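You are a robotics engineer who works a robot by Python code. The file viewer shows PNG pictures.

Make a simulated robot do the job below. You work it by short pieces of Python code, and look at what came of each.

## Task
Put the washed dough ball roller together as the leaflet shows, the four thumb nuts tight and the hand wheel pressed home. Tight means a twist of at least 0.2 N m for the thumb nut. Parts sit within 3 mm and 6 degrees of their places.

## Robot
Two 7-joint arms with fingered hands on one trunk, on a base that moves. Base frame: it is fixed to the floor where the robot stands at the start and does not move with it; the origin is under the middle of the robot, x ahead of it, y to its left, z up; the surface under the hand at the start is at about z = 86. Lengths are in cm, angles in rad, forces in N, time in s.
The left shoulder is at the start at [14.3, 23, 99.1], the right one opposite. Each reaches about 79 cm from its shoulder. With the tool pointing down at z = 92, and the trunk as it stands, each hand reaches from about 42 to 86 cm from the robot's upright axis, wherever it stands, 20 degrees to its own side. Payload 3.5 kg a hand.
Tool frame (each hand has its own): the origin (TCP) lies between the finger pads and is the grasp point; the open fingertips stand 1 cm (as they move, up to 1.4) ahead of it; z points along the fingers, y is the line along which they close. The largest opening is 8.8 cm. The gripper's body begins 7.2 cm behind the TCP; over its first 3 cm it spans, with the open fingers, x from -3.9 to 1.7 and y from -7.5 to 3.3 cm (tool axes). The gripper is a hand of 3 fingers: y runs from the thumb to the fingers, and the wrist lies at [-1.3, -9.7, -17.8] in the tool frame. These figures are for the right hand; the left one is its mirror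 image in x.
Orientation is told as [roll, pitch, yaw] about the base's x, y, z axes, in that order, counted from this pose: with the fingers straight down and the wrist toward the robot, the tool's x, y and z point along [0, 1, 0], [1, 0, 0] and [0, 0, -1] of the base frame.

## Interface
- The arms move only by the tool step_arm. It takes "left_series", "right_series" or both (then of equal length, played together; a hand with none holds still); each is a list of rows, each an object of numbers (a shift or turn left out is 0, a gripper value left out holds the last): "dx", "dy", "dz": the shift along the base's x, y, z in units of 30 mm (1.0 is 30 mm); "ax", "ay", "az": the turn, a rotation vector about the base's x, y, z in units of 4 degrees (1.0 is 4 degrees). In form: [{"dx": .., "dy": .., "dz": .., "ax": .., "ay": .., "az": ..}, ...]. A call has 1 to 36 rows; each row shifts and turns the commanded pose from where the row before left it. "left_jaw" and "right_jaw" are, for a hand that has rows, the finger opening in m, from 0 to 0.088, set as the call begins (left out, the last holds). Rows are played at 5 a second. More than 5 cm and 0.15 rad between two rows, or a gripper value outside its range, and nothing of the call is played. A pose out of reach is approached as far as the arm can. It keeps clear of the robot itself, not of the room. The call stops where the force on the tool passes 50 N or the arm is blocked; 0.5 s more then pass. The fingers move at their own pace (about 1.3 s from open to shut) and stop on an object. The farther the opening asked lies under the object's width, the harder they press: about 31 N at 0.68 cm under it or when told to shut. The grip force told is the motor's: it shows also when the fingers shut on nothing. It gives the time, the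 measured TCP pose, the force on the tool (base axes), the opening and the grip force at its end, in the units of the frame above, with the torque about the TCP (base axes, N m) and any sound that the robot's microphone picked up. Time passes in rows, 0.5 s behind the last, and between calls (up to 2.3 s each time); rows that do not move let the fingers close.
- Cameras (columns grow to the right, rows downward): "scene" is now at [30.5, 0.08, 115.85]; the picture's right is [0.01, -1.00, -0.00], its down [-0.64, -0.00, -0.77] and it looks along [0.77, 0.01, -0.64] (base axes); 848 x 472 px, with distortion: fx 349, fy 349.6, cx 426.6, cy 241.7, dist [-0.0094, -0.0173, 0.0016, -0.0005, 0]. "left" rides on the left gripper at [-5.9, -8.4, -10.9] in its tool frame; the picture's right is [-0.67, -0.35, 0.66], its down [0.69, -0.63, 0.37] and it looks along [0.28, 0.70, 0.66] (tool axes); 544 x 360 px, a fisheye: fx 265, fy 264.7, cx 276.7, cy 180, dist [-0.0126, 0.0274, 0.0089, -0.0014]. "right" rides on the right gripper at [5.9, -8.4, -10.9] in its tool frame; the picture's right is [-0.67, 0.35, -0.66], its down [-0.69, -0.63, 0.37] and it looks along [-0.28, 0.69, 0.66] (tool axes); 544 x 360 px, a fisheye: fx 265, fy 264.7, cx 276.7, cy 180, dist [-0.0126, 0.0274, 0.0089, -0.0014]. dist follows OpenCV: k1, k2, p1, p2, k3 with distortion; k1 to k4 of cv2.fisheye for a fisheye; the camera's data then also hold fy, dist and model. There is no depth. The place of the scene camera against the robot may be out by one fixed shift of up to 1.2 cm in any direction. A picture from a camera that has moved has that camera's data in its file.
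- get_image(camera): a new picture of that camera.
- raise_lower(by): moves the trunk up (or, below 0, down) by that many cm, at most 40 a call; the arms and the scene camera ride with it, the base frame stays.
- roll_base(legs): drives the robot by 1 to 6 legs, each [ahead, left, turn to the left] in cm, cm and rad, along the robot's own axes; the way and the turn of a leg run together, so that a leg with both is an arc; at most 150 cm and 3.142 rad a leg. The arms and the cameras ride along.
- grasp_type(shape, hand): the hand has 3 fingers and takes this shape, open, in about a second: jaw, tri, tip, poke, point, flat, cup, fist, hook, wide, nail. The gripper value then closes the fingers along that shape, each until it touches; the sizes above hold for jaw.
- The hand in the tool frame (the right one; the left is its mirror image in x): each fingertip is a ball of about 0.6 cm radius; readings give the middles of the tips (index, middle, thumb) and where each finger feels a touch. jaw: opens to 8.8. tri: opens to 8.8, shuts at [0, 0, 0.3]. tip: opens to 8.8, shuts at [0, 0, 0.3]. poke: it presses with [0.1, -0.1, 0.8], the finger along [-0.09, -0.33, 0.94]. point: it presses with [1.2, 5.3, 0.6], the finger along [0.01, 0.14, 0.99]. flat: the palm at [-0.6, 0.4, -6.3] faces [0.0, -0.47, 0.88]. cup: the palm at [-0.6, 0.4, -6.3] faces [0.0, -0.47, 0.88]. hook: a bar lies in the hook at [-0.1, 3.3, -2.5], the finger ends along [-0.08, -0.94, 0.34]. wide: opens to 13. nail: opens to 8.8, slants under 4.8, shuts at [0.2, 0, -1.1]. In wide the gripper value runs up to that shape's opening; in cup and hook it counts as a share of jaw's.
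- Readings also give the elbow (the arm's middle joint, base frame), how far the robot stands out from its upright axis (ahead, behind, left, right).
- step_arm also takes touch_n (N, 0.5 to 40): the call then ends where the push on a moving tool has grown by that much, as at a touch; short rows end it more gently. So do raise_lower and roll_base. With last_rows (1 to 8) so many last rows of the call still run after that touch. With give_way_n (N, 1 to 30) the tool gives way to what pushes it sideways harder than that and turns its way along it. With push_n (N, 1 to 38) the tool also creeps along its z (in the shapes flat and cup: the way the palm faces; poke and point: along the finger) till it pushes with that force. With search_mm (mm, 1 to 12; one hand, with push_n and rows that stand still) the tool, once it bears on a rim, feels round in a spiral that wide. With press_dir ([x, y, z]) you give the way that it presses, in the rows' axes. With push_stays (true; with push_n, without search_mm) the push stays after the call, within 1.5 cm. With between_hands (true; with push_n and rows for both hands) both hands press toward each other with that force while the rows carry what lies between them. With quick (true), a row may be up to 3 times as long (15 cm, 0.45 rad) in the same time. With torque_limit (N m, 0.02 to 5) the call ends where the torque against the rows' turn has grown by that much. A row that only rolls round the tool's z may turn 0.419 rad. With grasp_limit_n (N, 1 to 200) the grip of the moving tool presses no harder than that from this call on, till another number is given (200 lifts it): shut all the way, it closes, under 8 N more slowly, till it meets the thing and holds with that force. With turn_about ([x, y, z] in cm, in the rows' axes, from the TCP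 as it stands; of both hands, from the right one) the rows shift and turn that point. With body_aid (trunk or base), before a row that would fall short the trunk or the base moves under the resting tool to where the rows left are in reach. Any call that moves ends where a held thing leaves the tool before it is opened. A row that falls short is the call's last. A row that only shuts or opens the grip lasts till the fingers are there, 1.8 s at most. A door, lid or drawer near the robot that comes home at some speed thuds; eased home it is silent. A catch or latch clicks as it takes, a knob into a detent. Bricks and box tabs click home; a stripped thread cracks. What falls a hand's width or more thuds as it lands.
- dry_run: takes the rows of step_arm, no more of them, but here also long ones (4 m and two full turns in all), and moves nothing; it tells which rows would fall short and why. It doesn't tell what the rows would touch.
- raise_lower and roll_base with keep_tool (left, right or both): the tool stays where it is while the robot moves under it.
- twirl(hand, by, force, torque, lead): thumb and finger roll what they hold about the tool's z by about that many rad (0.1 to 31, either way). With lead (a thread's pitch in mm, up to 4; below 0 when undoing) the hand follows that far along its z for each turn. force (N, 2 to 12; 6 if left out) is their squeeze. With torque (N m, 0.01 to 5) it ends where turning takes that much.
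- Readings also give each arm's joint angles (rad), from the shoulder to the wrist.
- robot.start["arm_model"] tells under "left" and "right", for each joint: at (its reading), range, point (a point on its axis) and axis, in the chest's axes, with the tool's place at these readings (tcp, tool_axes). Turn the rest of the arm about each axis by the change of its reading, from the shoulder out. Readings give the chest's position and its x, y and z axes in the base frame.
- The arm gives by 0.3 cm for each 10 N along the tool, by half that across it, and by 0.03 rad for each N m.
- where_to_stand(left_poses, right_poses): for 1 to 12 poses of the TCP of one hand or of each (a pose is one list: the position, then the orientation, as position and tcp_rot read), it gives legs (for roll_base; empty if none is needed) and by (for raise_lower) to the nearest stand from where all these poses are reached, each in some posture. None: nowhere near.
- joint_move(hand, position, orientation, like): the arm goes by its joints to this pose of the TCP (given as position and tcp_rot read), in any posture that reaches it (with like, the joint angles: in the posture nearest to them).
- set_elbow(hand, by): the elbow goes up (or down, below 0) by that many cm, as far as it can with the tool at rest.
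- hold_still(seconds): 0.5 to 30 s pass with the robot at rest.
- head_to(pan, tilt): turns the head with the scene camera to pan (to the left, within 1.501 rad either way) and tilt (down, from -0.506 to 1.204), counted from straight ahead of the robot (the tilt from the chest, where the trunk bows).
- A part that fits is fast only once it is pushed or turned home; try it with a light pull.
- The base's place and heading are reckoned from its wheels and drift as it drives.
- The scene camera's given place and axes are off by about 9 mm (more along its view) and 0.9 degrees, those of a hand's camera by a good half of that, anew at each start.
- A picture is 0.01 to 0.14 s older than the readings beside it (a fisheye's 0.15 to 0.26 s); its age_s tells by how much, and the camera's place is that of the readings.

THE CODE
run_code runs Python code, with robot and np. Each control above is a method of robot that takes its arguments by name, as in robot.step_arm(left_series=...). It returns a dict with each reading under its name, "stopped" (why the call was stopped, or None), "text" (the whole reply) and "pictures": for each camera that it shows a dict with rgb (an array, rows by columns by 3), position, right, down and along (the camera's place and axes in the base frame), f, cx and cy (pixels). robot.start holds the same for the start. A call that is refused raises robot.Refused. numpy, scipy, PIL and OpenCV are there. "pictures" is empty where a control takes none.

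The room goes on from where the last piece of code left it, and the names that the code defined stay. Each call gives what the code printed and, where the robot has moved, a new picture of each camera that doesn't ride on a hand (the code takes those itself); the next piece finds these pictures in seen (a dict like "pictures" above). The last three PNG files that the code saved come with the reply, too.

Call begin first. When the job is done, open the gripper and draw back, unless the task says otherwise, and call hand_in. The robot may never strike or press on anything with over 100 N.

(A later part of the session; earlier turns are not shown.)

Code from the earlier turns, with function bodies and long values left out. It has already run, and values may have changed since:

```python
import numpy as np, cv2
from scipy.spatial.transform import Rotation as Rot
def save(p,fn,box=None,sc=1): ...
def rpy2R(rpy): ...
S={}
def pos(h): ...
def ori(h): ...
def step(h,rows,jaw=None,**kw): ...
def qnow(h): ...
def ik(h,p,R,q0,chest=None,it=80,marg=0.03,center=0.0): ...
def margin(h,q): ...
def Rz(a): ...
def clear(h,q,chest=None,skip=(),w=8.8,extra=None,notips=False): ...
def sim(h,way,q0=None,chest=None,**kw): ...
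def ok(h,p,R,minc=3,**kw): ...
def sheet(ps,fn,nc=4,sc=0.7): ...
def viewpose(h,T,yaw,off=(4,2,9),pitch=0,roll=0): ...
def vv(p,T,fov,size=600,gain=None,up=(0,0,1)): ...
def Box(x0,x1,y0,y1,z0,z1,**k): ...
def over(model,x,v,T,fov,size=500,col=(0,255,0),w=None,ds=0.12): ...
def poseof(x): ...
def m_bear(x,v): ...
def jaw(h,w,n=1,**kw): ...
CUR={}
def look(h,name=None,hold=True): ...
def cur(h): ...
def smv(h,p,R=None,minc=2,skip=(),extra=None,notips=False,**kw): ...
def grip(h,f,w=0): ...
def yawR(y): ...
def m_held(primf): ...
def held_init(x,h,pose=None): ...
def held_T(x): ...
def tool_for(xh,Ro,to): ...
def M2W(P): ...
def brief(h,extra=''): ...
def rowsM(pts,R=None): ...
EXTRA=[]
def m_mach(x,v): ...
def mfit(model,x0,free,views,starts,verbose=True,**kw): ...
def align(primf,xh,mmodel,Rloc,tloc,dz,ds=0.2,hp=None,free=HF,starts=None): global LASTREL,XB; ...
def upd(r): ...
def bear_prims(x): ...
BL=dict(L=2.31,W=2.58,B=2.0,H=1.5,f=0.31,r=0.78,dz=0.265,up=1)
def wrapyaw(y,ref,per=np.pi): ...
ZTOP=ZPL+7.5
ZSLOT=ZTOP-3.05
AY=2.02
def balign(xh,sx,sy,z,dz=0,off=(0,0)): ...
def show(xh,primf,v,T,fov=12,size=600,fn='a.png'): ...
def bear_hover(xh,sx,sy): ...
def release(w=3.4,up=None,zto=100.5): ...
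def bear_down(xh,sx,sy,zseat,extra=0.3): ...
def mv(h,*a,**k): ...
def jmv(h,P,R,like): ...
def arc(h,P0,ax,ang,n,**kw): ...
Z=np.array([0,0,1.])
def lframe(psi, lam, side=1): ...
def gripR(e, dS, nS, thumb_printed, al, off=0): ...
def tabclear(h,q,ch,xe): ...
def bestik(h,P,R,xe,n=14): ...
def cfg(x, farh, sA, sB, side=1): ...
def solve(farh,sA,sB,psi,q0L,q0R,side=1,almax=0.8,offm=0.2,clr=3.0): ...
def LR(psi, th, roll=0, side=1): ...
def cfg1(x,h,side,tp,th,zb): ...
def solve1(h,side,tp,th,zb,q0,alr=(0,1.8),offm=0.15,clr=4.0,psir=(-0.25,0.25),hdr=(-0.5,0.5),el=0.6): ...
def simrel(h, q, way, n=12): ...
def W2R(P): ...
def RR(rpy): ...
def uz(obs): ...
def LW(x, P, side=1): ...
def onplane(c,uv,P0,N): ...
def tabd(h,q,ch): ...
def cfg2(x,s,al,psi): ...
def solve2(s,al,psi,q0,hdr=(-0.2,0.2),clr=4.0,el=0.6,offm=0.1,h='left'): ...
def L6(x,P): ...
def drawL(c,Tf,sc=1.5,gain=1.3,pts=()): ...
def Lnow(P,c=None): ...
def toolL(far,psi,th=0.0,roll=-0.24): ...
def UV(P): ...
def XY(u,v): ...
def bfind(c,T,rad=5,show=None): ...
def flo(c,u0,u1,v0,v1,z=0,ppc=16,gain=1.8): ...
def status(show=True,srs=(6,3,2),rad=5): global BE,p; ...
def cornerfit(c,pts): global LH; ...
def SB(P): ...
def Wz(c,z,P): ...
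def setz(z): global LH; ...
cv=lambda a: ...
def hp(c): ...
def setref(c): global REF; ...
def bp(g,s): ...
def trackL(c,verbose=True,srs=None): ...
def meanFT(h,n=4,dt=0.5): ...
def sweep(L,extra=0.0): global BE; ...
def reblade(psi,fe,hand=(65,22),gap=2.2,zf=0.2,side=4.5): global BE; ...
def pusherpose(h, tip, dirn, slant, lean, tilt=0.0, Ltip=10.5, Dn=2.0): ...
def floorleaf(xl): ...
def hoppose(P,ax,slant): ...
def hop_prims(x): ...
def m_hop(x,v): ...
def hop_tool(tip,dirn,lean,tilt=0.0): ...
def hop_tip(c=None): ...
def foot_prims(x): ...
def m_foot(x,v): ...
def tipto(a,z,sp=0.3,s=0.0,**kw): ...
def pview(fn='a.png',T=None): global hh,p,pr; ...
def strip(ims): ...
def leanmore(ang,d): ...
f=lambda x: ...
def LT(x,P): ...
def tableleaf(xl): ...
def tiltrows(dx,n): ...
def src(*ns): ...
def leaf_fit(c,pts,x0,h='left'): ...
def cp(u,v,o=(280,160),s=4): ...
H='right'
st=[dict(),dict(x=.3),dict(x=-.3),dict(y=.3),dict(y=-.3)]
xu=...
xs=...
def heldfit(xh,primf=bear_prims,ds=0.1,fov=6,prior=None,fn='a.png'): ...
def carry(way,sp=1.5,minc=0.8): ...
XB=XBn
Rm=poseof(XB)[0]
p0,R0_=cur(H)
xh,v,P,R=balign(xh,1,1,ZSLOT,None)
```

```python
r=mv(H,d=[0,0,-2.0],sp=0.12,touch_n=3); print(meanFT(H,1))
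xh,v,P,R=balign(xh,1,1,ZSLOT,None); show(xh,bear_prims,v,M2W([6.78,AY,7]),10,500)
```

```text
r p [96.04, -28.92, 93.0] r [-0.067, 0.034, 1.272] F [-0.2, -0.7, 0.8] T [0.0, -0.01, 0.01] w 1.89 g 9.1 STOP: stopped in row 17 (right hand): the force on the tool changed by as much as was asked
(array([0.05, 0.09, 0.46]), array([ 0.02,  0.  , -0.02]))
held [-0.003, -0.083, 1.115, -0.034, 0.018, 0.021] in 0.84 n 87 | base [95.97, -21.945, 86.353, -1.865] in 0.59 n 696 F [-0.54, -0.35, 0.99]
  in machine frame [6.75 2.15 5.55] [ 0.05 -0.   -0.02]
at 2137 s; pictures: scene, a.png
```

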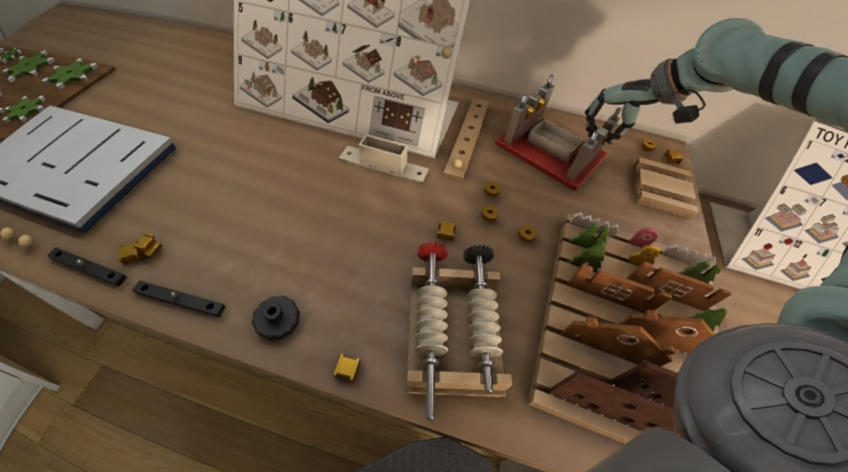

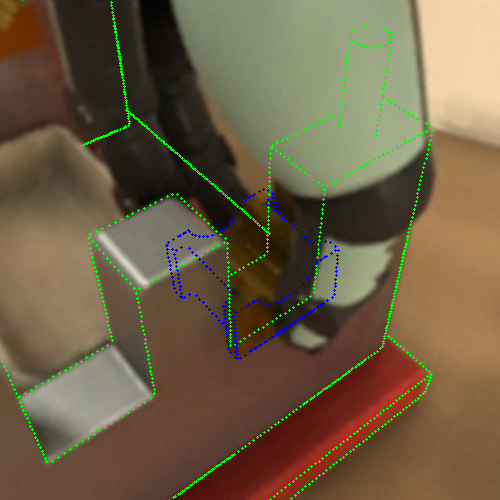

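```python
r=release(); print(r['stopped'])
v=look(H); save(vv(v,M2W([4,0,6]),20,600),'a.png')
EXTRA.append(Box(5.63,7.93,0.72,3.32,5.52,7.02,occ=1))
smv(H,[85,-22,101],yawR(1.2),sp=2.5,quiet=True,minc=1); smv(H,[64,2,98],yawR(0.8),sp=2.5,quiet=True)
# reach tests for the standing half
for yw in (0.1,0.1+np.pi/2):
  for roll in (-0.8,-0.4,0,0.4,0.8):
    R=Rz(yw)@rpy2R([roll,0,0])
    out=[]
    for P in ([45.2,25.8,88.3],[58,12,88.3]):
        q,e=ik(H,np.array(P),R,qnow(H),center=0.15); out.append((round(e,1),round(margin(H,q).min(),2),clear(H,q,w=3.4)))
    print(yw,roll,out)
```

```text
None
0.1 -0.8 [(np.float64(22.2), np.float64(0.03), (11.5, 'rack', 'upper')), (np.float64(2.0), np.float64(0.03), (2.4, 'table', 'tip'))]
0.1 -0.4 [(np.float64(12.4), np.float64(0.14), (6.8, 'table', 'tip')), (np.float64(0.0), np.float64(0.44), (1.6, 'table', 'tip'))]
0.1 0 [(np.float64(3.8), np.float64(0.03), (3.6, 'table', 'tip')), (np.float64(0.0), np.float64(0.18), (1.6, 'table', 'tip'))]
0.1 0.4 [(np.float64(0.0), np.float64(0.13), (1.6, 'table', 'tip')), (np.float64(0.0), np.float64(0.41), (-8.5, 'rollers', 'fore'))]
0.1 0.8 [(np.float64(0.0), np.float64(0.24), (-6.0, 'rollers', 'fore')), (np.float64(0.0), np.float64(0.5), (-7.1, 'rack', 'upper'))]
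1.6707963267948966 -0.8 [(np.float64(0.0), np.float64(0.37), (1.7, 'table', 'tip')), (np.float64(0.0), np.float64(0.64), (1.7, 'table', 'tip'))]
1.6707963267948966 -0.4 [(np.float64(0.0), np.float64(0.51), (1.6, 'table', 'tip')), (np.float64(0.0), np.float64(0.67), (1.6, 'table', 'tip'))]
1.6707963267948966 0 [(np.float64(0.0), np.float64(0.6), (1.6, 'table', 'tip')), (np.float64(0.0), np.float64(0.8), (1.6, 'table', 'tip'))]
1.6707963267948966 0.4 [(np.float64(0.0), np.float64(0.61), (1.6, 'table', 'tip')), (np.float64(0.0), np.float64(0.96), (1.6, 'table', 'tip'))]
1.6707963267948966 0.8 [(np.float64(0.0), np.float64(0.5), (1.7, 'table', 'tip')), (np.float64(0.0), np.float64(0.58), (-1.6, 'rack', 'fore'))]
at 2148 s; pictures: scene, a.png
```

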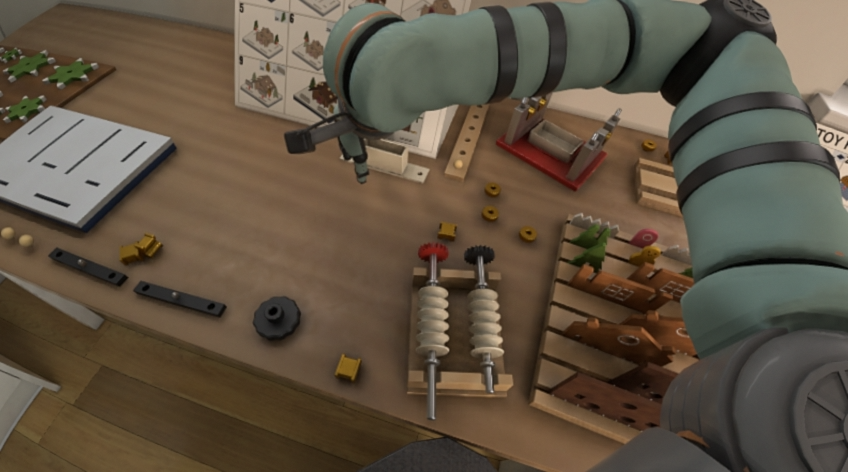

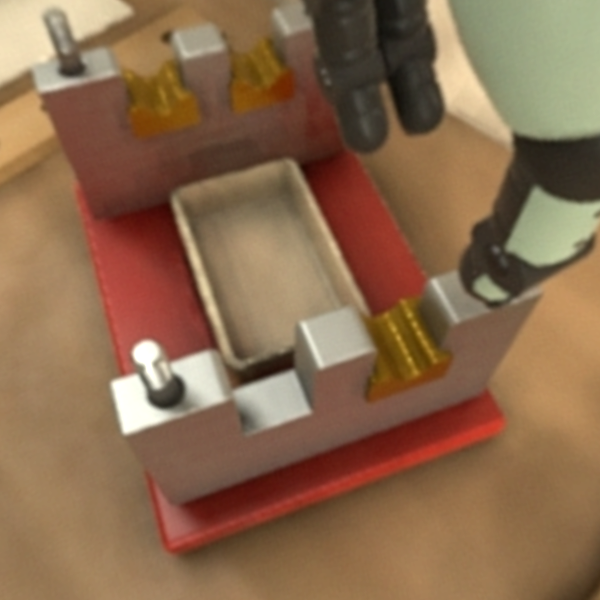

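```python
upd(robot.grasp_type(shape='tip',hand='right')); jaw(H,3.2,n=5); print(S['right_fingertips'])
yw=xu['yaw']+np.pi/2; R=yawR(yw)
smv(H,[xu['x'],xu['y'],95],R,sp=2.5,quiet=True,minc=1)
smv(H,[xu['x'],xu['y'],90.2],R,sp=1,quiet=True,minc=1)
v=look(H)
xu2=mfit(m_bear,xu,['x','y','yaw'],[v],st,srs=(4,2,1.5),ds=0.12); xs2=mfit(m_bear,xs,['x','y','yaw'],[v],st,srs=(4,2,1.5),ds=0.12)
w=over(m_bear,xu2,v,[43.8,27,88],10,600); w=over(m_bear,xs2,v,None,10,w=w,col=(0,0,255)); save(w,'a.png')
print(sim(H,[(np.array([xu['x'],xu['y'],89.]),R),(np.array([55,22,89.]),yawR(1.6)),(np.array([60,16,89.]),yawR(2.3))],w=2)[0])
```

```text
[[-0.04, 2.24, 0.26], [-0.67, -0.36, -3.96], [0.02, -2.2, 0.28]]
{'x': 43.275, 'y': 27.509, 'yaw': -0.697} med 0.20 n 141 in 0.80
{'x': 43.88, 'y': 26.699, 'yaw': 0.784} med 0.38 n 53 in 0.60
[((2.3, 'table', 'tip'), np.float64(0.0), np.float64(0.35)), ((2.3, 'table', 'tip'), np.float64(0.0), np.float64(0.46)), ((2.3, 'table', 'tip'), np.float64(0.0), np.float64(0.7))]
at 2157 s; pictures: scene, a.png
```

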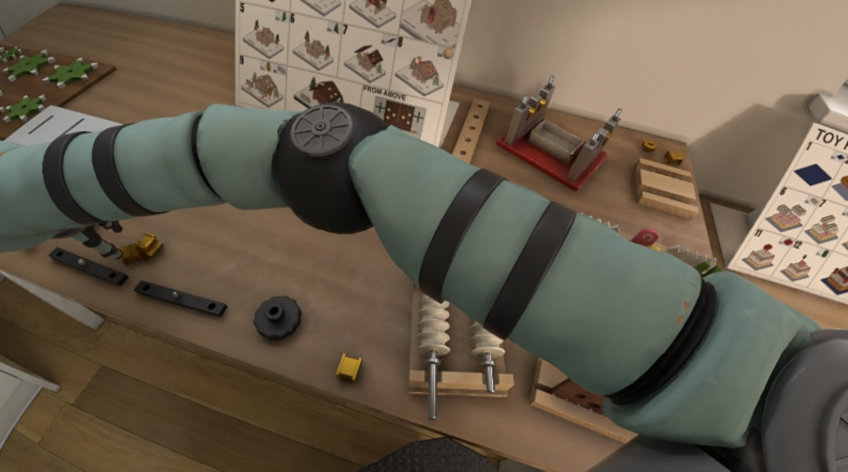

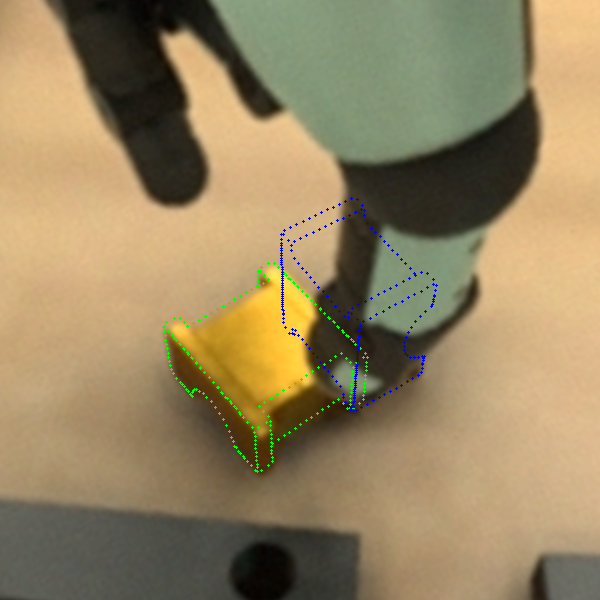

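```python
xu=xu2; R=yawR(xu['yaw']+np.pi/2); P=np.array([xu['x'],xu['y'],87.15])+R@[0,0.05,0]
mv(H,P+[0,0,2.2],R,quiet=True); r=mv(H,P,R,sp=0.2,touch_n=2.5); print(S.get('right_touch'))
if not r['stopped']:
    xhu=held_init(xu,H); grip(H,7); print(S.get('right_touch'))
    mv(H,d=[-0.3,0.25,0.3],sp=0.15,quiet=True); mv(H,d=[0,0,3.0],sp=0.4,quiet=True)
    xhu,v=heldfit(xhu,fov=9)
```

```text
r p [43.55, 27.61, 87.11] r [-0.008, -0.001, 0.87] F [0.9, 0.2, 0.1] T [0.01, 0.02, -0.02] w 3.23 g 0.1 
None
 r p [43.56, 27.61, 87.12] r [-0.008, -0.001, 0.87] F [0.5, 0.0, 0.0] T [0.01, 0.01, 0.03] w 1.61 g 7.9 
   tips [[0.02, 1.4, 0.29], [-0.64, -0.31, -4.85], [-0.01, -1.46, 0.19]]
[[0.01, 1.02, 0.31], None, [0.03, -1.07, 0.34]]
{'tx': 0.056, 'ty': -0.054, 'tz': 1.163, 'a': -0.005, 'b': 0.007, 'c': -0.007} med 0.29 n 161 in 0.81
[-0.15, -0.12, -0.61] 6.8 1.61 [[0.02, 1.4, 0.29], [-0.69, -0.31, -4.95], [-0.01, -1.46, 0.19]] [[-0.03, 1.14, 0.31], None, [0.05, -1.17, 0.35]]
at 2166 s; pictures: scene, a.png
```

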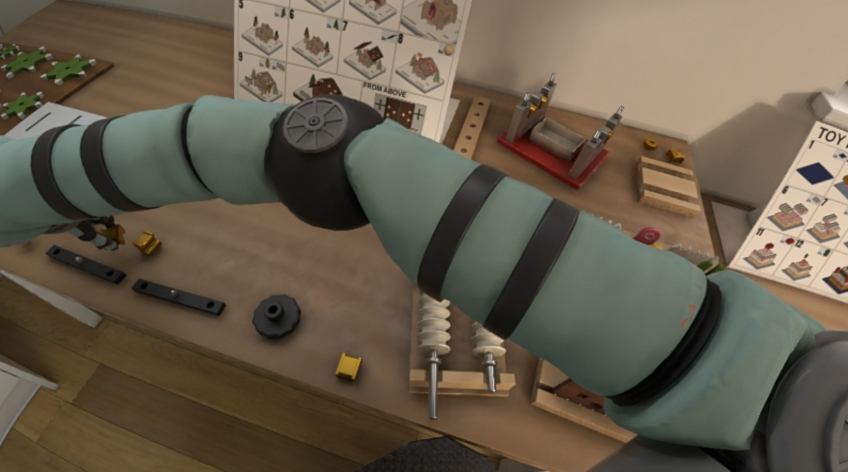

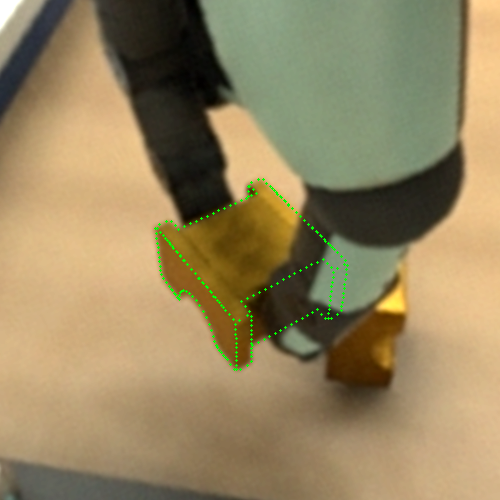

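```python
carry([([50,28,90.4],1.0),([57,22,89.],1.7),([62,16,88.3],2.3)])
r=mv(H,[62,16,86.8],sp=0.1,touch_n=2.5)
jaw(H,3.2,n=3); CUR.pop(H,None); mv(H,d=[0,0,3.5],sp=0.6,quiet=True)
v=look(H); XU1=mfit(m_bear,dict(xu,x=62,y=16,yaw=2.3-np.pi/2),['x','y','yaw'],[v],st,srs=(4,2,1.5),ds=0.12); save(over(m_bear,XU1,v,[62,16,87],8,400),'b.png')
V=[]
T=np.array([45.2,25.8,87.3])
for yw,off in ((2.0,(3,3,7)),(0.9,(3,3,7))):
    P,R=viewpose('right',T,yw,off); smv('right',P,R,minc=1.5,sp=2.5,quiet=True); V.append(look('right'))
xs=mfit(m_bear,xs,['x','y','yaw'],V,st+[dict(yaw=a) for a in (-.2,.2)],srs=(5,2.5,1.5),ds=0.15)
sheet([over(m_bear,xs,v,T,8,500) for v in V],'a.png',2,1)
```

```text
r p [62.07, 15.9, 87.25] r [0.009, -0.001, 2.299] F [-0.8, 0.2, 0.6] T [-0.02, -0.01, -0.01] w 1.61 g 6.8 STOP: stopped in row 14 (right hand): the force on the tool changed by as much as was asked
{'x': 61.933, 'y': 15.946, 'yaw': 0.729} med 0.30 n 189 in 0.79
{'x': 45.0, 'y': 26.498, 'yaw': 0.141} med 0.28 n 333 in 0.80
at 2186 s; pictures: scene, b.png, a.png
```

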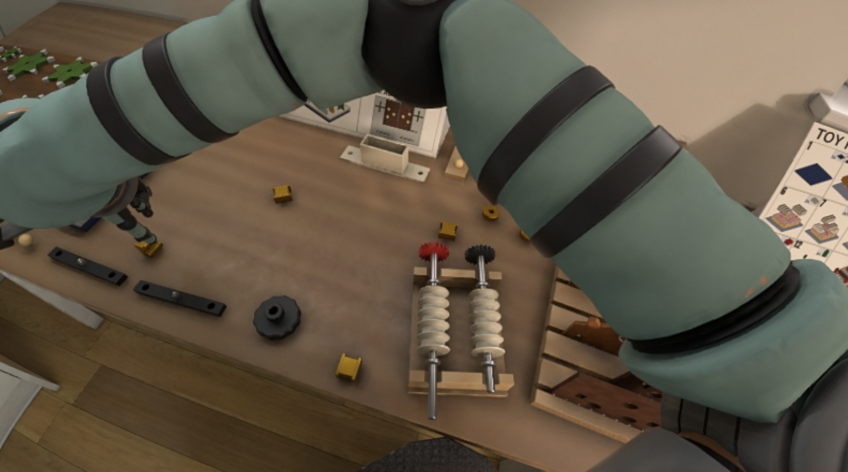

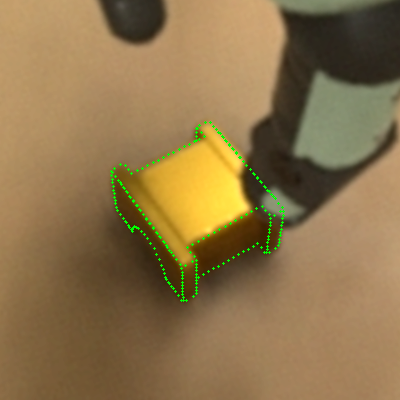

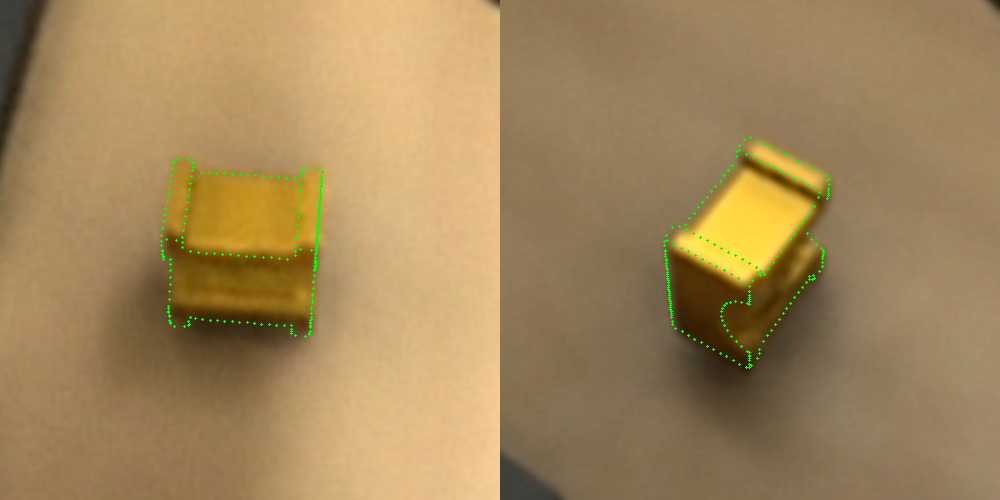

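```python
jaw(H,6.0,n=5); tips=np.array(S['right_fingertips']); print(tips)
yw=xs['yaw']+np.pi/2; R=yawR(yw); d=np.array([np.cos(yw),np.sin(yw),0]); piv=np.array([xs['x'],xs['y'],86.03])
def ballP(s,z): return piv+d*s+Z*z-R@tips[2]
smv(H,ballP(-3.0,5.5),R,minc=1,sp=2,quiet=True); mv(H,ballP(-3.0,2.17),R,sp=0.6,touch_n=3); mv(H,ballP(-2.3,2.17),R,sp=0.2,quiet=True)
v0=look(H)
p0=cur(H)[0]; pts=[ballP(-2.1,2.17)-p0]
for a in np.linspace(0,0.72,13)[1:]:
    pts.append(ballP(-2.1*np.cos(a)+2.17*np.sin(a),2.1*np.sin(a)+2.17*np.cos(a))-p0)
r=step(H,rowsM(np.array(pts)) if False else [dict(dx=float(q[0]/3),dy=float(q[1]/3),dz=float(q[2]/3)) for q in np.diff(np.vstack([np.zeros(3),pts]),axis=0)],touch_n=3); CUR.pop(H,None); brief(H)
mv(H,d=[0,0,2.5],sp=0.6,quiet=True)
P,R2=viewpose('right',T+d*1.3,1.7,(3,3,7)); smv('right',P,R2,minc=1.5,sp=2,quiet=True); v=look(H)
sheet([vv(v0,T,10,500),vv(v,T+d*1.3,10,500)],'a.png',2,1)
```

```text
[[ 0.04  3.61  0.35]
 [-0.69 -0.27 -4.01]
 [ 0.01 -3.67  0.26]]
 r p [45.0, 27.13, 88.67] r [0.002, 0.0, 1.713] F [0.1, 0.3, -0.3] T [0.0, 0.0, -0.03] w 6.34 g 0.1 
 r p [44.8, 29.97, 89.28] r [0.002, 0.002, 1.713] F [-0.1, -0.2, 1.4] T [0.03, 0.01, -0.03] w 6.36 g 0.1
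at 2200 s; pictures: scene, a.png
```

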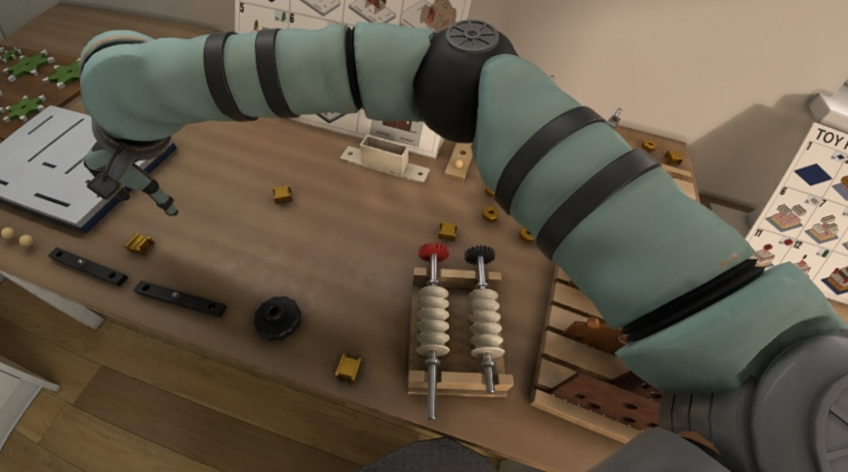

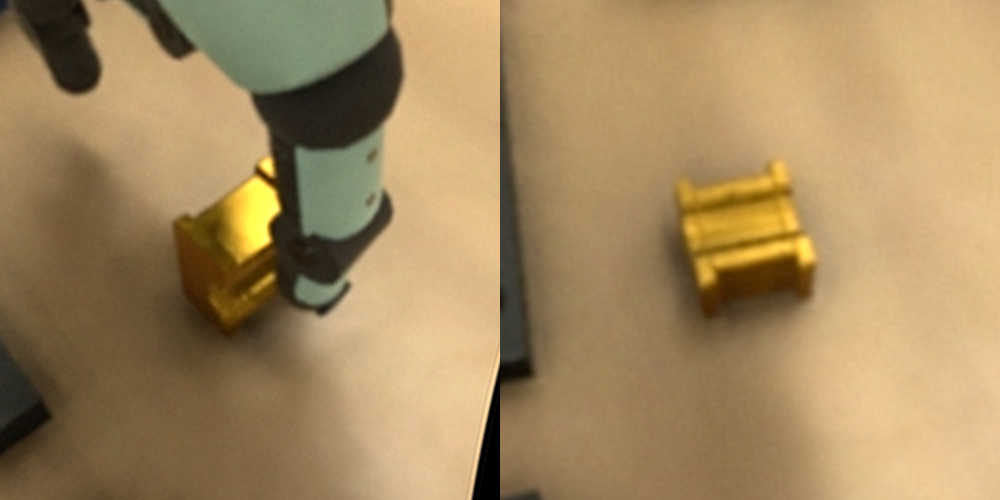

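```python
def tip_pick(x,yref,zt=87.05,f=7,lift=2,zhi=95,minc=1):
    yw=wrapyaw(x['yaw']+np.pi/2,yref); R=yawR(yw)
    if S[H+'_shape']!='tip': upd(robot.grasp_type(shape='tip',hand=H))
    jaw(H,3.2,n=4)
    smv(H,[x['x'],x['y'],zhi],R,sp=2.5,quiet=True,minc=minc); smv(H,[x['x'],x['y'],90.0],R,sp=1,quiet=True,minc=minc)
    v=look(H); x=mfit(m_bear,x,['x','y','yaw'],[v],st,srs=(4,2,1.5),ds=0.12); w1=over(m_bear,x,v,[x['x'],x['y'],87.5],8,450)
    R=yawR(wrapyaw(x['yaw']+np.pi/2,yref)); P=np.array([x['x'],x['y'],zt])+R@[0,0.05,0]
    mv(H,P+[0,0,2.0],R,quiet=True); r=mv(H,P,R,sp=0.2,touch_n=2.5)
    if r['stopped'] and pos(H)[2]>zt+0.2: save(w1,'a.png'); return None
    xh=held_init(x,H); grip(H,f); print(S.get(H+'_touch'))
    mv(H,d=[0,0,lift],sp=0.4,quiet=True)
    xh,v=heldfit(xh,fn=None); sheet([w1,over(m_held(bear_prims),xh,v,v['tcp'],7,450)],'a.png',2,1)
    return xh
def tip_put(x,xh):
    p=cur(H)[0]; r=mv(H,[p[0],p[1],86.7],sp=0.1,touch_n=2.5)
    Rh,th=held_T(xh); Ro=ori(H)@Rh; to=pos(H)+ori(H)@th
    jaw(H,3.2,n=3); CUR.pop(H,None); mv(H,d=[0,0,3.2],sp=0.6,quiet=True)
    v=look(H); y=mfit(m_bear,dict(x,x=to[0],y=to[1],yaw=np.arctan2(Ro[1,0],Ro[0,0])),['x','y','yaw'],[v],st,srs=(4,2,1.5),ds=0.12); save(over(m_bear,y,v,[y['x'],y['y'],87],8,400),'b.png'); return y
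xb=mfit(m_bear,dict(BL,x=44.8,y=27.8,z=86.03,yaw=0.14),['x','y','yaw'],[v],st+[dict(yaw=a) for a in (-.2,.2)],srs=(5,2.5,1.5),ds=0.15)
xh=tip_pick(xb,1.7)
```

```text
{'x': 44.97, 'y': 27.669, 'yaw': 0.108} med 0.33 n 186 in 0.81
{'x': 44.805, 'y': 27.769, 'yaw': 0.142} med 0.25 n 174 in 0.86
 r p [44.84, 27.85, 86.98] r [0.0, 0.001, 1.708] F [-1.7, 0.0, 3.3] T [0.01, 0.02, 0.0] w 3.2 g 0.0 
 r p [44.87, 27.83, 86.99] r [0.0, 0.0, 1.707] F [0.8, 2.1, 3.0] T [0.09, 0.03, -0.04] w 1.72 g 7.2 
   tips [[0.06, 1.54, 0.43], [-0.63, -0.37, -4.36], [-0.02, -1.38, 0.19]]
[[0.14, 1.31, 0.69], None, [-0.02, -0.95, 0.08]]
{'tx': -0.098, 'ty': 0.012, 'tz': 1.084, 'a': -0.027, 'b': -0.005, 'c': -0.011} med 0.18 n 140 in 0.86
[0.21, 0.1, -0.64] 6.8 1.62 [[-0.06, 1.5, 0.41], [-0.76, -0.2, -4.88], [-0.04, -1.36, 0.36]] [[0.04, 1.14, 0.28], None, [0.02, -0.95, 0.27]]
at 2211 s; pictures: scene, a.png
```

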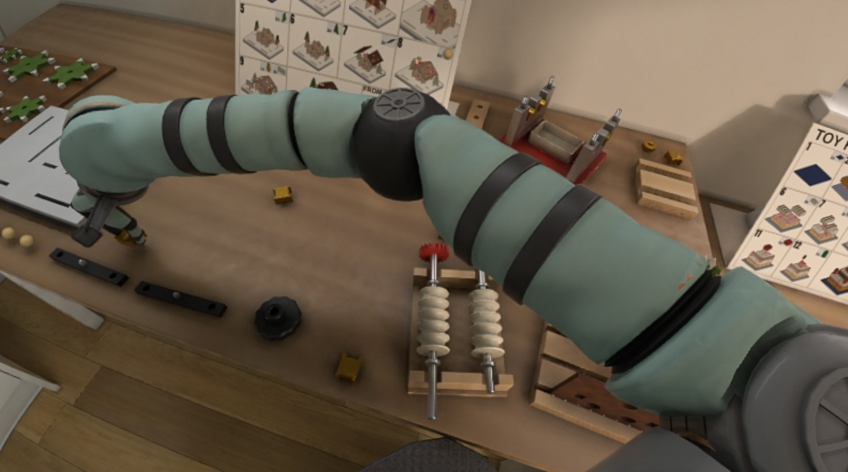

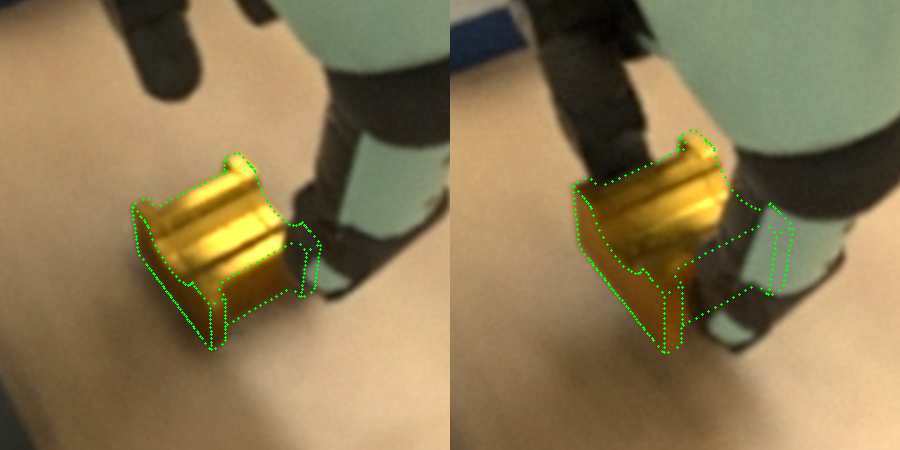

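```python
print(sim(H,[(np.array([54,14,89.]),yawR(2.0)),(np.array([64,3,88.3]),yawR(2.3))],w=2)[0])
carry([([54,14,89.],2.0),([64,3,88.3],2.3)])
xb=tip_put(xb,xh)
mv(H,d=[0,0,4],sp=1.5,quiet=True)
upd(robot.grasp_type(shape='tri',hand=H)); jaw(H,3.4,n=4)
def tri_pick(x,yref,zt=87.0,f=9,lift=2,zhi=94,minc=0.5):
    x=dict(x); x['yaw']=wrapyaw(x['yaw'],yref); R=yawR(x['yaw'])
    if S[H+'_shape']!='tri': upd(robot.grasp_type(shape='tri',hand=H))
    jaw(H,3.4,n=4)
    smv(H,[x['x'],x['y'],zhi],R,quiet=True,sp=2.5,minc=minc); smv(H,[x['x'],x['y'],89.6],R,quiet=True,minc=minc)
    v=look(H); x=mfit(m_bear,x,['x','y','yaw'],[v],st,srs=(4,2,1.5),ds=0.12); w1=over(m_bear,x,v,[x['x'],x['y'],87.5],8,450)
    R=yawR(x['yaw']); P=np.array([x['x'],x['y'],zt])+R@[0,0.08,0]
    mv(H,P+[0,0,1.8],R,quiet=True); r=mv(H,P+[0,0,0.3],R,sp=0.3,touch_n=3,quiet=True)
    if r['stopped']: save(w1,'a.png'); return None
    r=mv(H,P,R,sp=0.08,touch_n=2.5); CUR.pop(H,None)
    xh=held_init(x,H); grip(H,f); print(S.get(H+'_touch'))
    mv(H,d=[0,0,1],sp=0.25,quiet=True); mv(H,d=[0,0,lift-1],sp=0.5,quiet=True)
    xh,v=heldfit(xh,fn=None); sheet([w1,over(m_held(bear_prims),xh,v,v['tcp'],6,450)],'a.png',2,1)
    return xh
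xh=tri_pick(xb,0.9,zt=86.95)
```

```text
[((2.3, 'table', 'tip'), np.float64(0.0), np.float64(0.67)), ((1.6, 'table', 'tip'), np.float64(0.0), np.float64(0.67))]
 r p [64.13, 3.1, 86.95] r [0.003, 0.0, 2.3] F [0.2, -0.4, 1.8] T [0.01, -0.03, 0.03] w 1.64 g 7.0 STOP: stopped in row 15 (right hand): the force on the tool changed by as much as was asked
{'x': 63.989, 'y': 3.306, 'yaw': 0.719} med 0.26 n 165 in 0.85
{'x': 63.875, 'y': 3.302, 'yaw': 0.718} med 0.33 n 157 in 0.78
 r p [64.09, 3.31, 87.05] r [0.001, -0.001, 0.716] F [0.7, 0.9, 0.5] T [0.01, 0.0, -0.03] w 3.38 g 0.1 
 r p [64.09, 3.31, 87.06] r [0.001, -0.001, 0.716] F [-0.4, 0.0, -0.1] T [-0.03, -0.03, 0.0] w 1.91 g 9.1 
   tips [[0.63, 1.58, 0.27], [-0.85, 1.54, 0.32], [0.04, -1.59, 0.31]]
[[0.65, 1.19, 0.25], [-0.76, 1.11, 0.31], [-0.01, -1.24, 0.29]]
{'tx': -0.015, 'ty': -0.063, 'tz': 1.078, 'a': -0.031, 'b': 0.02, 'c': 0.026} med 0.28 n 95 in 0.80
[0.08, -0.1, -0.71] 8.2 1.69 [[0.63, 1.58, 0.27], [-0.85, 1.54, 0.32], [0.04, -1.59, 0.31]] [[0.72, 1.25, 0.22], [-0.83, 1.11, 0.26], [-0.02, -1.22, 0.26]]
at 2243 s; pictures: scene, b.png, a.png
```

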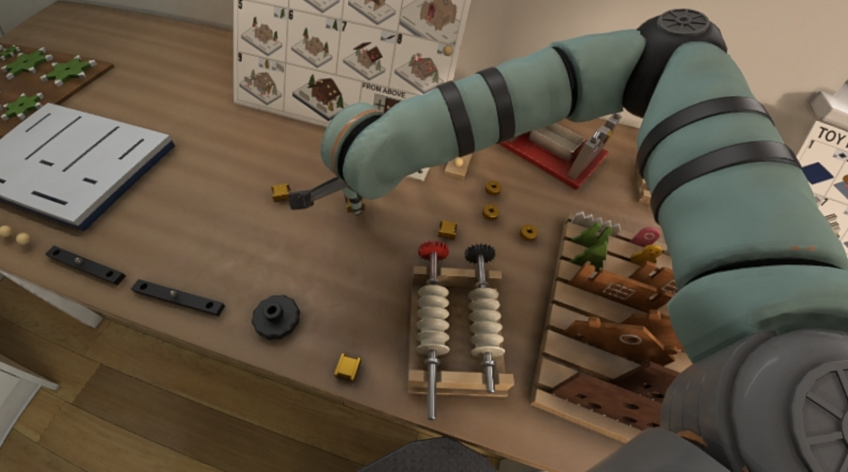

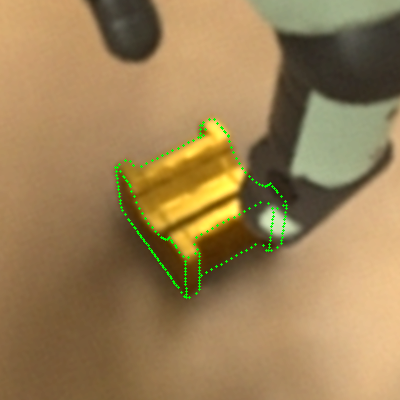

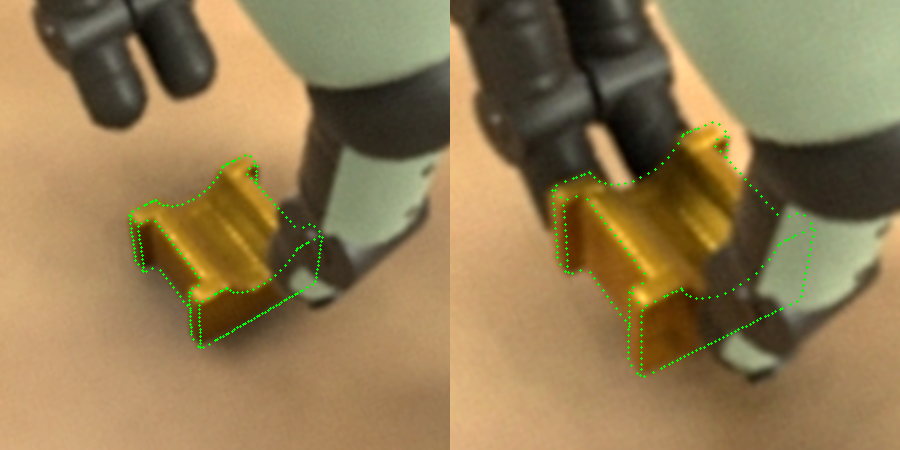

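```python
carry([([66,1,89.5],1.0)],sp=1.2); xh,v=heldfit(xh,fn=None)
carry([([72,-7,93],1.2),([85,-22,97],1.27),([87,-26,100.5],1.27)],sp=1.5)
TIGHT=dict(tx=0.03,ty=0.04,tz=0.04,a=0.015,b=0.015,c=0.03)
def balign2(xh,sx,sy,z,dz=0,off=(0,0)):
    return align(bear_prims,xh,m_mach,Rz(np.pi),[sx*6.78+off[0],sy*AY+off[1],z],dz,ds=0.1,hp=TIGHT,starts=[dict()])
def bear_hover2(xh,sx,sy):
    P,R=tool_for(xh,poseof(XB)[0]@Rz(np.pi),M2W([sx*6.78,sy*AY,ZTOP+1.0]))
    smv(H,[P[0],P[1],100.5],R,quiet=True,minc=1,sp=1.5)
    mv(H,P,R,quiet=True,sp=0.8)
    xh,v,P,R=balign2(xh,sx,sy,ZTOP+0.35)
    xh,v,P,R=balign2(xh,sx,sy,ZTOP+0.25)
    xh,v,P,R=balign2(xh,sx,sy,ZTOP+0.25,None)
    show(xh,bear_prims,v,M2W([sx*6.78,sy*AY,ZTOP]),10,600)
    return xh,v
xh,v=bear_hover2(xh,1,-1)
```

```text
{'tx': -0.027, 'ty': -0.024, 'tz': 1.11, 'a': -0.043, 'b': 0.024, 'c': 0.02} med 0.19 n 95 in 0.92
[-0.4, -0.07, -0.91] 9.0 1.69 [[0.63, 1.58, 0.27], [-0.85, 1.54, 0.32], [0.04, -1.59, 0.31]] [[0.72, 1.22, 0.26], [-0.78, 1.13, 0.26], [-0.04, -1.18, 0.25]]
held [-0.003, -0.048, 1.127, -0.028, 0.018, 0.029] in 0.86 n 86 | base [95.879, -22.1, 86.386, -1.871] in 0.68 n 875 F [0.16, -0.25, -0.71]
  in machine frame [ 6.6  -2.06  9.59] [ 0.   -0.02  0.01]
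held [-0.022, -0.066, 1.121, -0.035, 0.025, 0.016] in 0.87 n 104 | base [95.884, -22.028, 86.387, -1.872] in 0.64 n 859 F [0.4, 0.26, -0.51]
  in machine frame [ 6.86 -1.98  8.87] [-0.01  0.    0.01]
held [-0.023, -0.067, 1.12, -0.034, 0.026, 0.015] in 0.83 n 101 | base [95.814, -22.033, 86.375, -1.871] in 0.65 n 867 F [0.21, -0.51, -0.62]
  in machine frame [ 6.8  -2.07  8.82] [-0.    0.01  0.  ]
at 2257 s; pictures: scene, a.png
```

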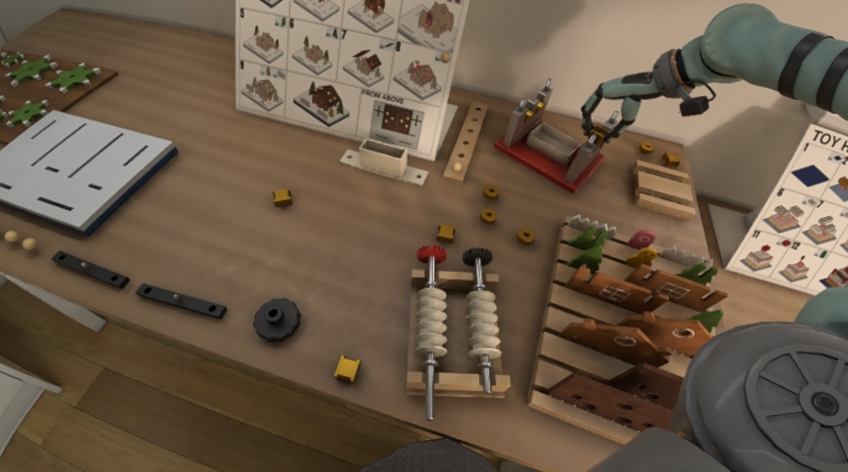

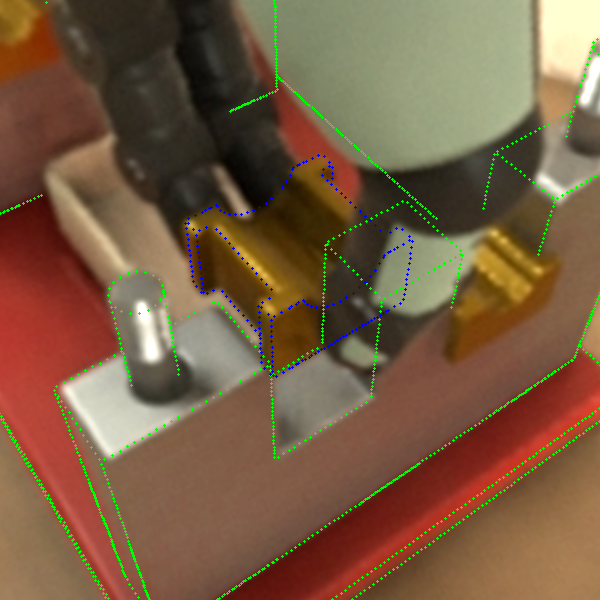

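```python
def bear_down2(xh,sx,sy,zseat,extra=0.3):
    d1=1.2 if zseat<7 else 0.8
    r=mv(H,d=[0,0,-d1],sp=0.1,touch_n=2.5)
    if not r['stopped']: r=mv(H,d=[0,0,-(ZTOP+0.25-d1-zseat+extra)],sp=0.12,touch_n=3)
    xh,v,P,R=balign2(xh,sx,sy,zseat,None); print('seat',zseat)
    show(xh,bear_prims,v,M2W([sx*6.78,sy*AY,zseat+1]),10,500); return xh
xh=bear_down2(xh,1,-1,ZSLOT)
```

```text
r p [92.02, -27.79, 95.15] r [-0.024, 0.029, 1.285] F [-0.3, 0.3, 0.0] T [0.01, 0.01, 0.0] w 1.82 g 8.9 
 r p [91.85, -27.86, 92.98] r [-0.024, 0.029, 1.285] F [-0.5, -0.7, 1.7] T [0.02, -0.01, 0.01] w 1.96 g 9.2 
held [-0.046, -0.057, 1.09, -0.036, 0.022, 0.027] in 0.73 n 77 | base [95.871, -21.942, 86.397, -1.872] in 0.65 n 876 F [0.17, -0.23, 1.28]
  in machine frame [ 6.79 -2.05  5.57] [ 0.    0.01 -0.01]
seat 5.5200000000000005
at 2266 s; pictures: scene, a.png
```

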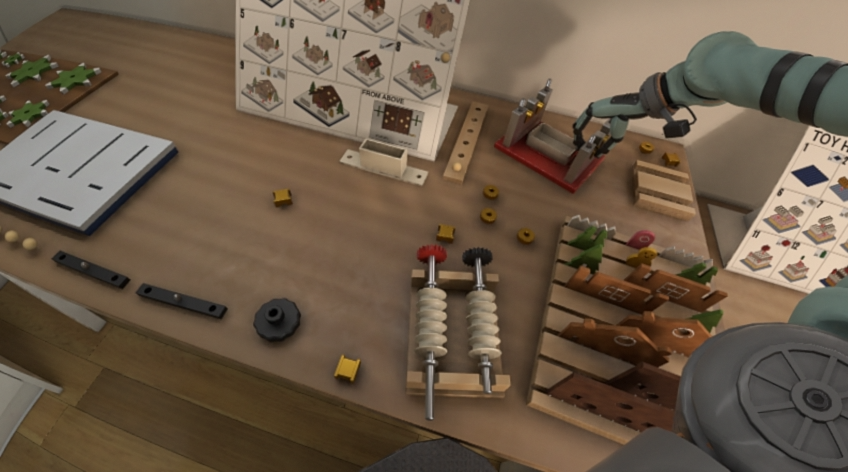

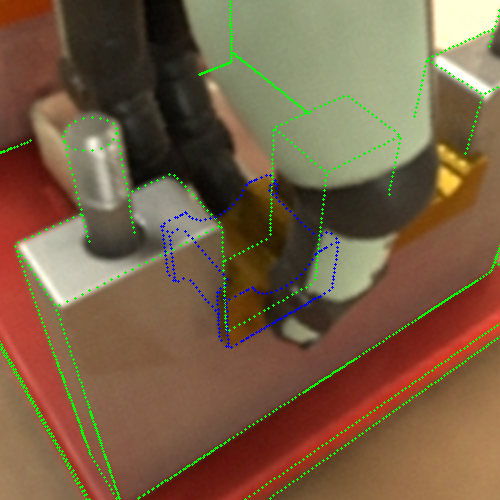

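```python
r=release(); print(r['stopped'])
EXTRA.append(Box(5.63,7.93,-3.32,-0.72,5.52,7.02,occ=1))
mv(H,d=[0,0,2],quiet=True)
v=look(H); save(vv(v,M2W([2,0,6]),22,700),'a.png')
smv(H,[80,-20,106],yawR(1.2),sp=2.5,quiet=True,minc=1)
T=np.array([56,-17,90.]); VR=[]
for yw,off in ((1.9,(5,6,13)),(1.0,(5,6,13)),(0.3,(5,6,13))):
    P,R=viewpose('right',T,yw,off); o=ok(H,P,R,2); print(P,o)
    if o[0]: smv('right',P,R,minc=2,sp=2.5,quiet=True); VR.append(look('right'))
sheet([vv(v,T,34,700) for v in VR],'b.png',len(VR),1)
```

```text
None
[ 62.67 -21.06 103.  ] (True, ((6.2, 'rack', 'tip'), np.float64(0.0), np.float64(0.07)), 'every row is in reach')
[ 56.97 -24.75 103.  ] (False, ((6.1, 'rack', 'tip'), np.float64(9.0), np.float64(0.03)), 'right hand would fall short: row 2, 3, 4, 5, 6, 7, 8, 9 (row 2: joint 4 at its end (1 is at the shoulder); short by 0.6 cm and 0.087 rad; the last pose is in reach with the trunk moved by -15.0 cm; with body_aid the robot looks for a place from which the rows are in reach)')
[ 51.75 -23.55 103.  ] (False, ((6.1, 'rack', 'tip'), np.float64(8.5), np.float64(0.03)), 'right hand would fall short: row 2, 3, 4, 5, 6, 7, 8, 9, 10, 11, 12, 13, 14, 15, 16 (row 2: joint 4, 5 at its end (1 is at the shoulder); short by 0.4 cm and 0.052 rad; no clear posture reaches the last pose from here; it does with the base 7.1 cm ahead and 7.1 to the left and the trunk moved by -15.0; it does with the tool turned by [-0.471, 0.244, 0.0] rad about the base axes; with body_aid the robot looks for a place from which the rows are in reach)')
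at 2276 s; pictures: scene, a.png, b.png
```

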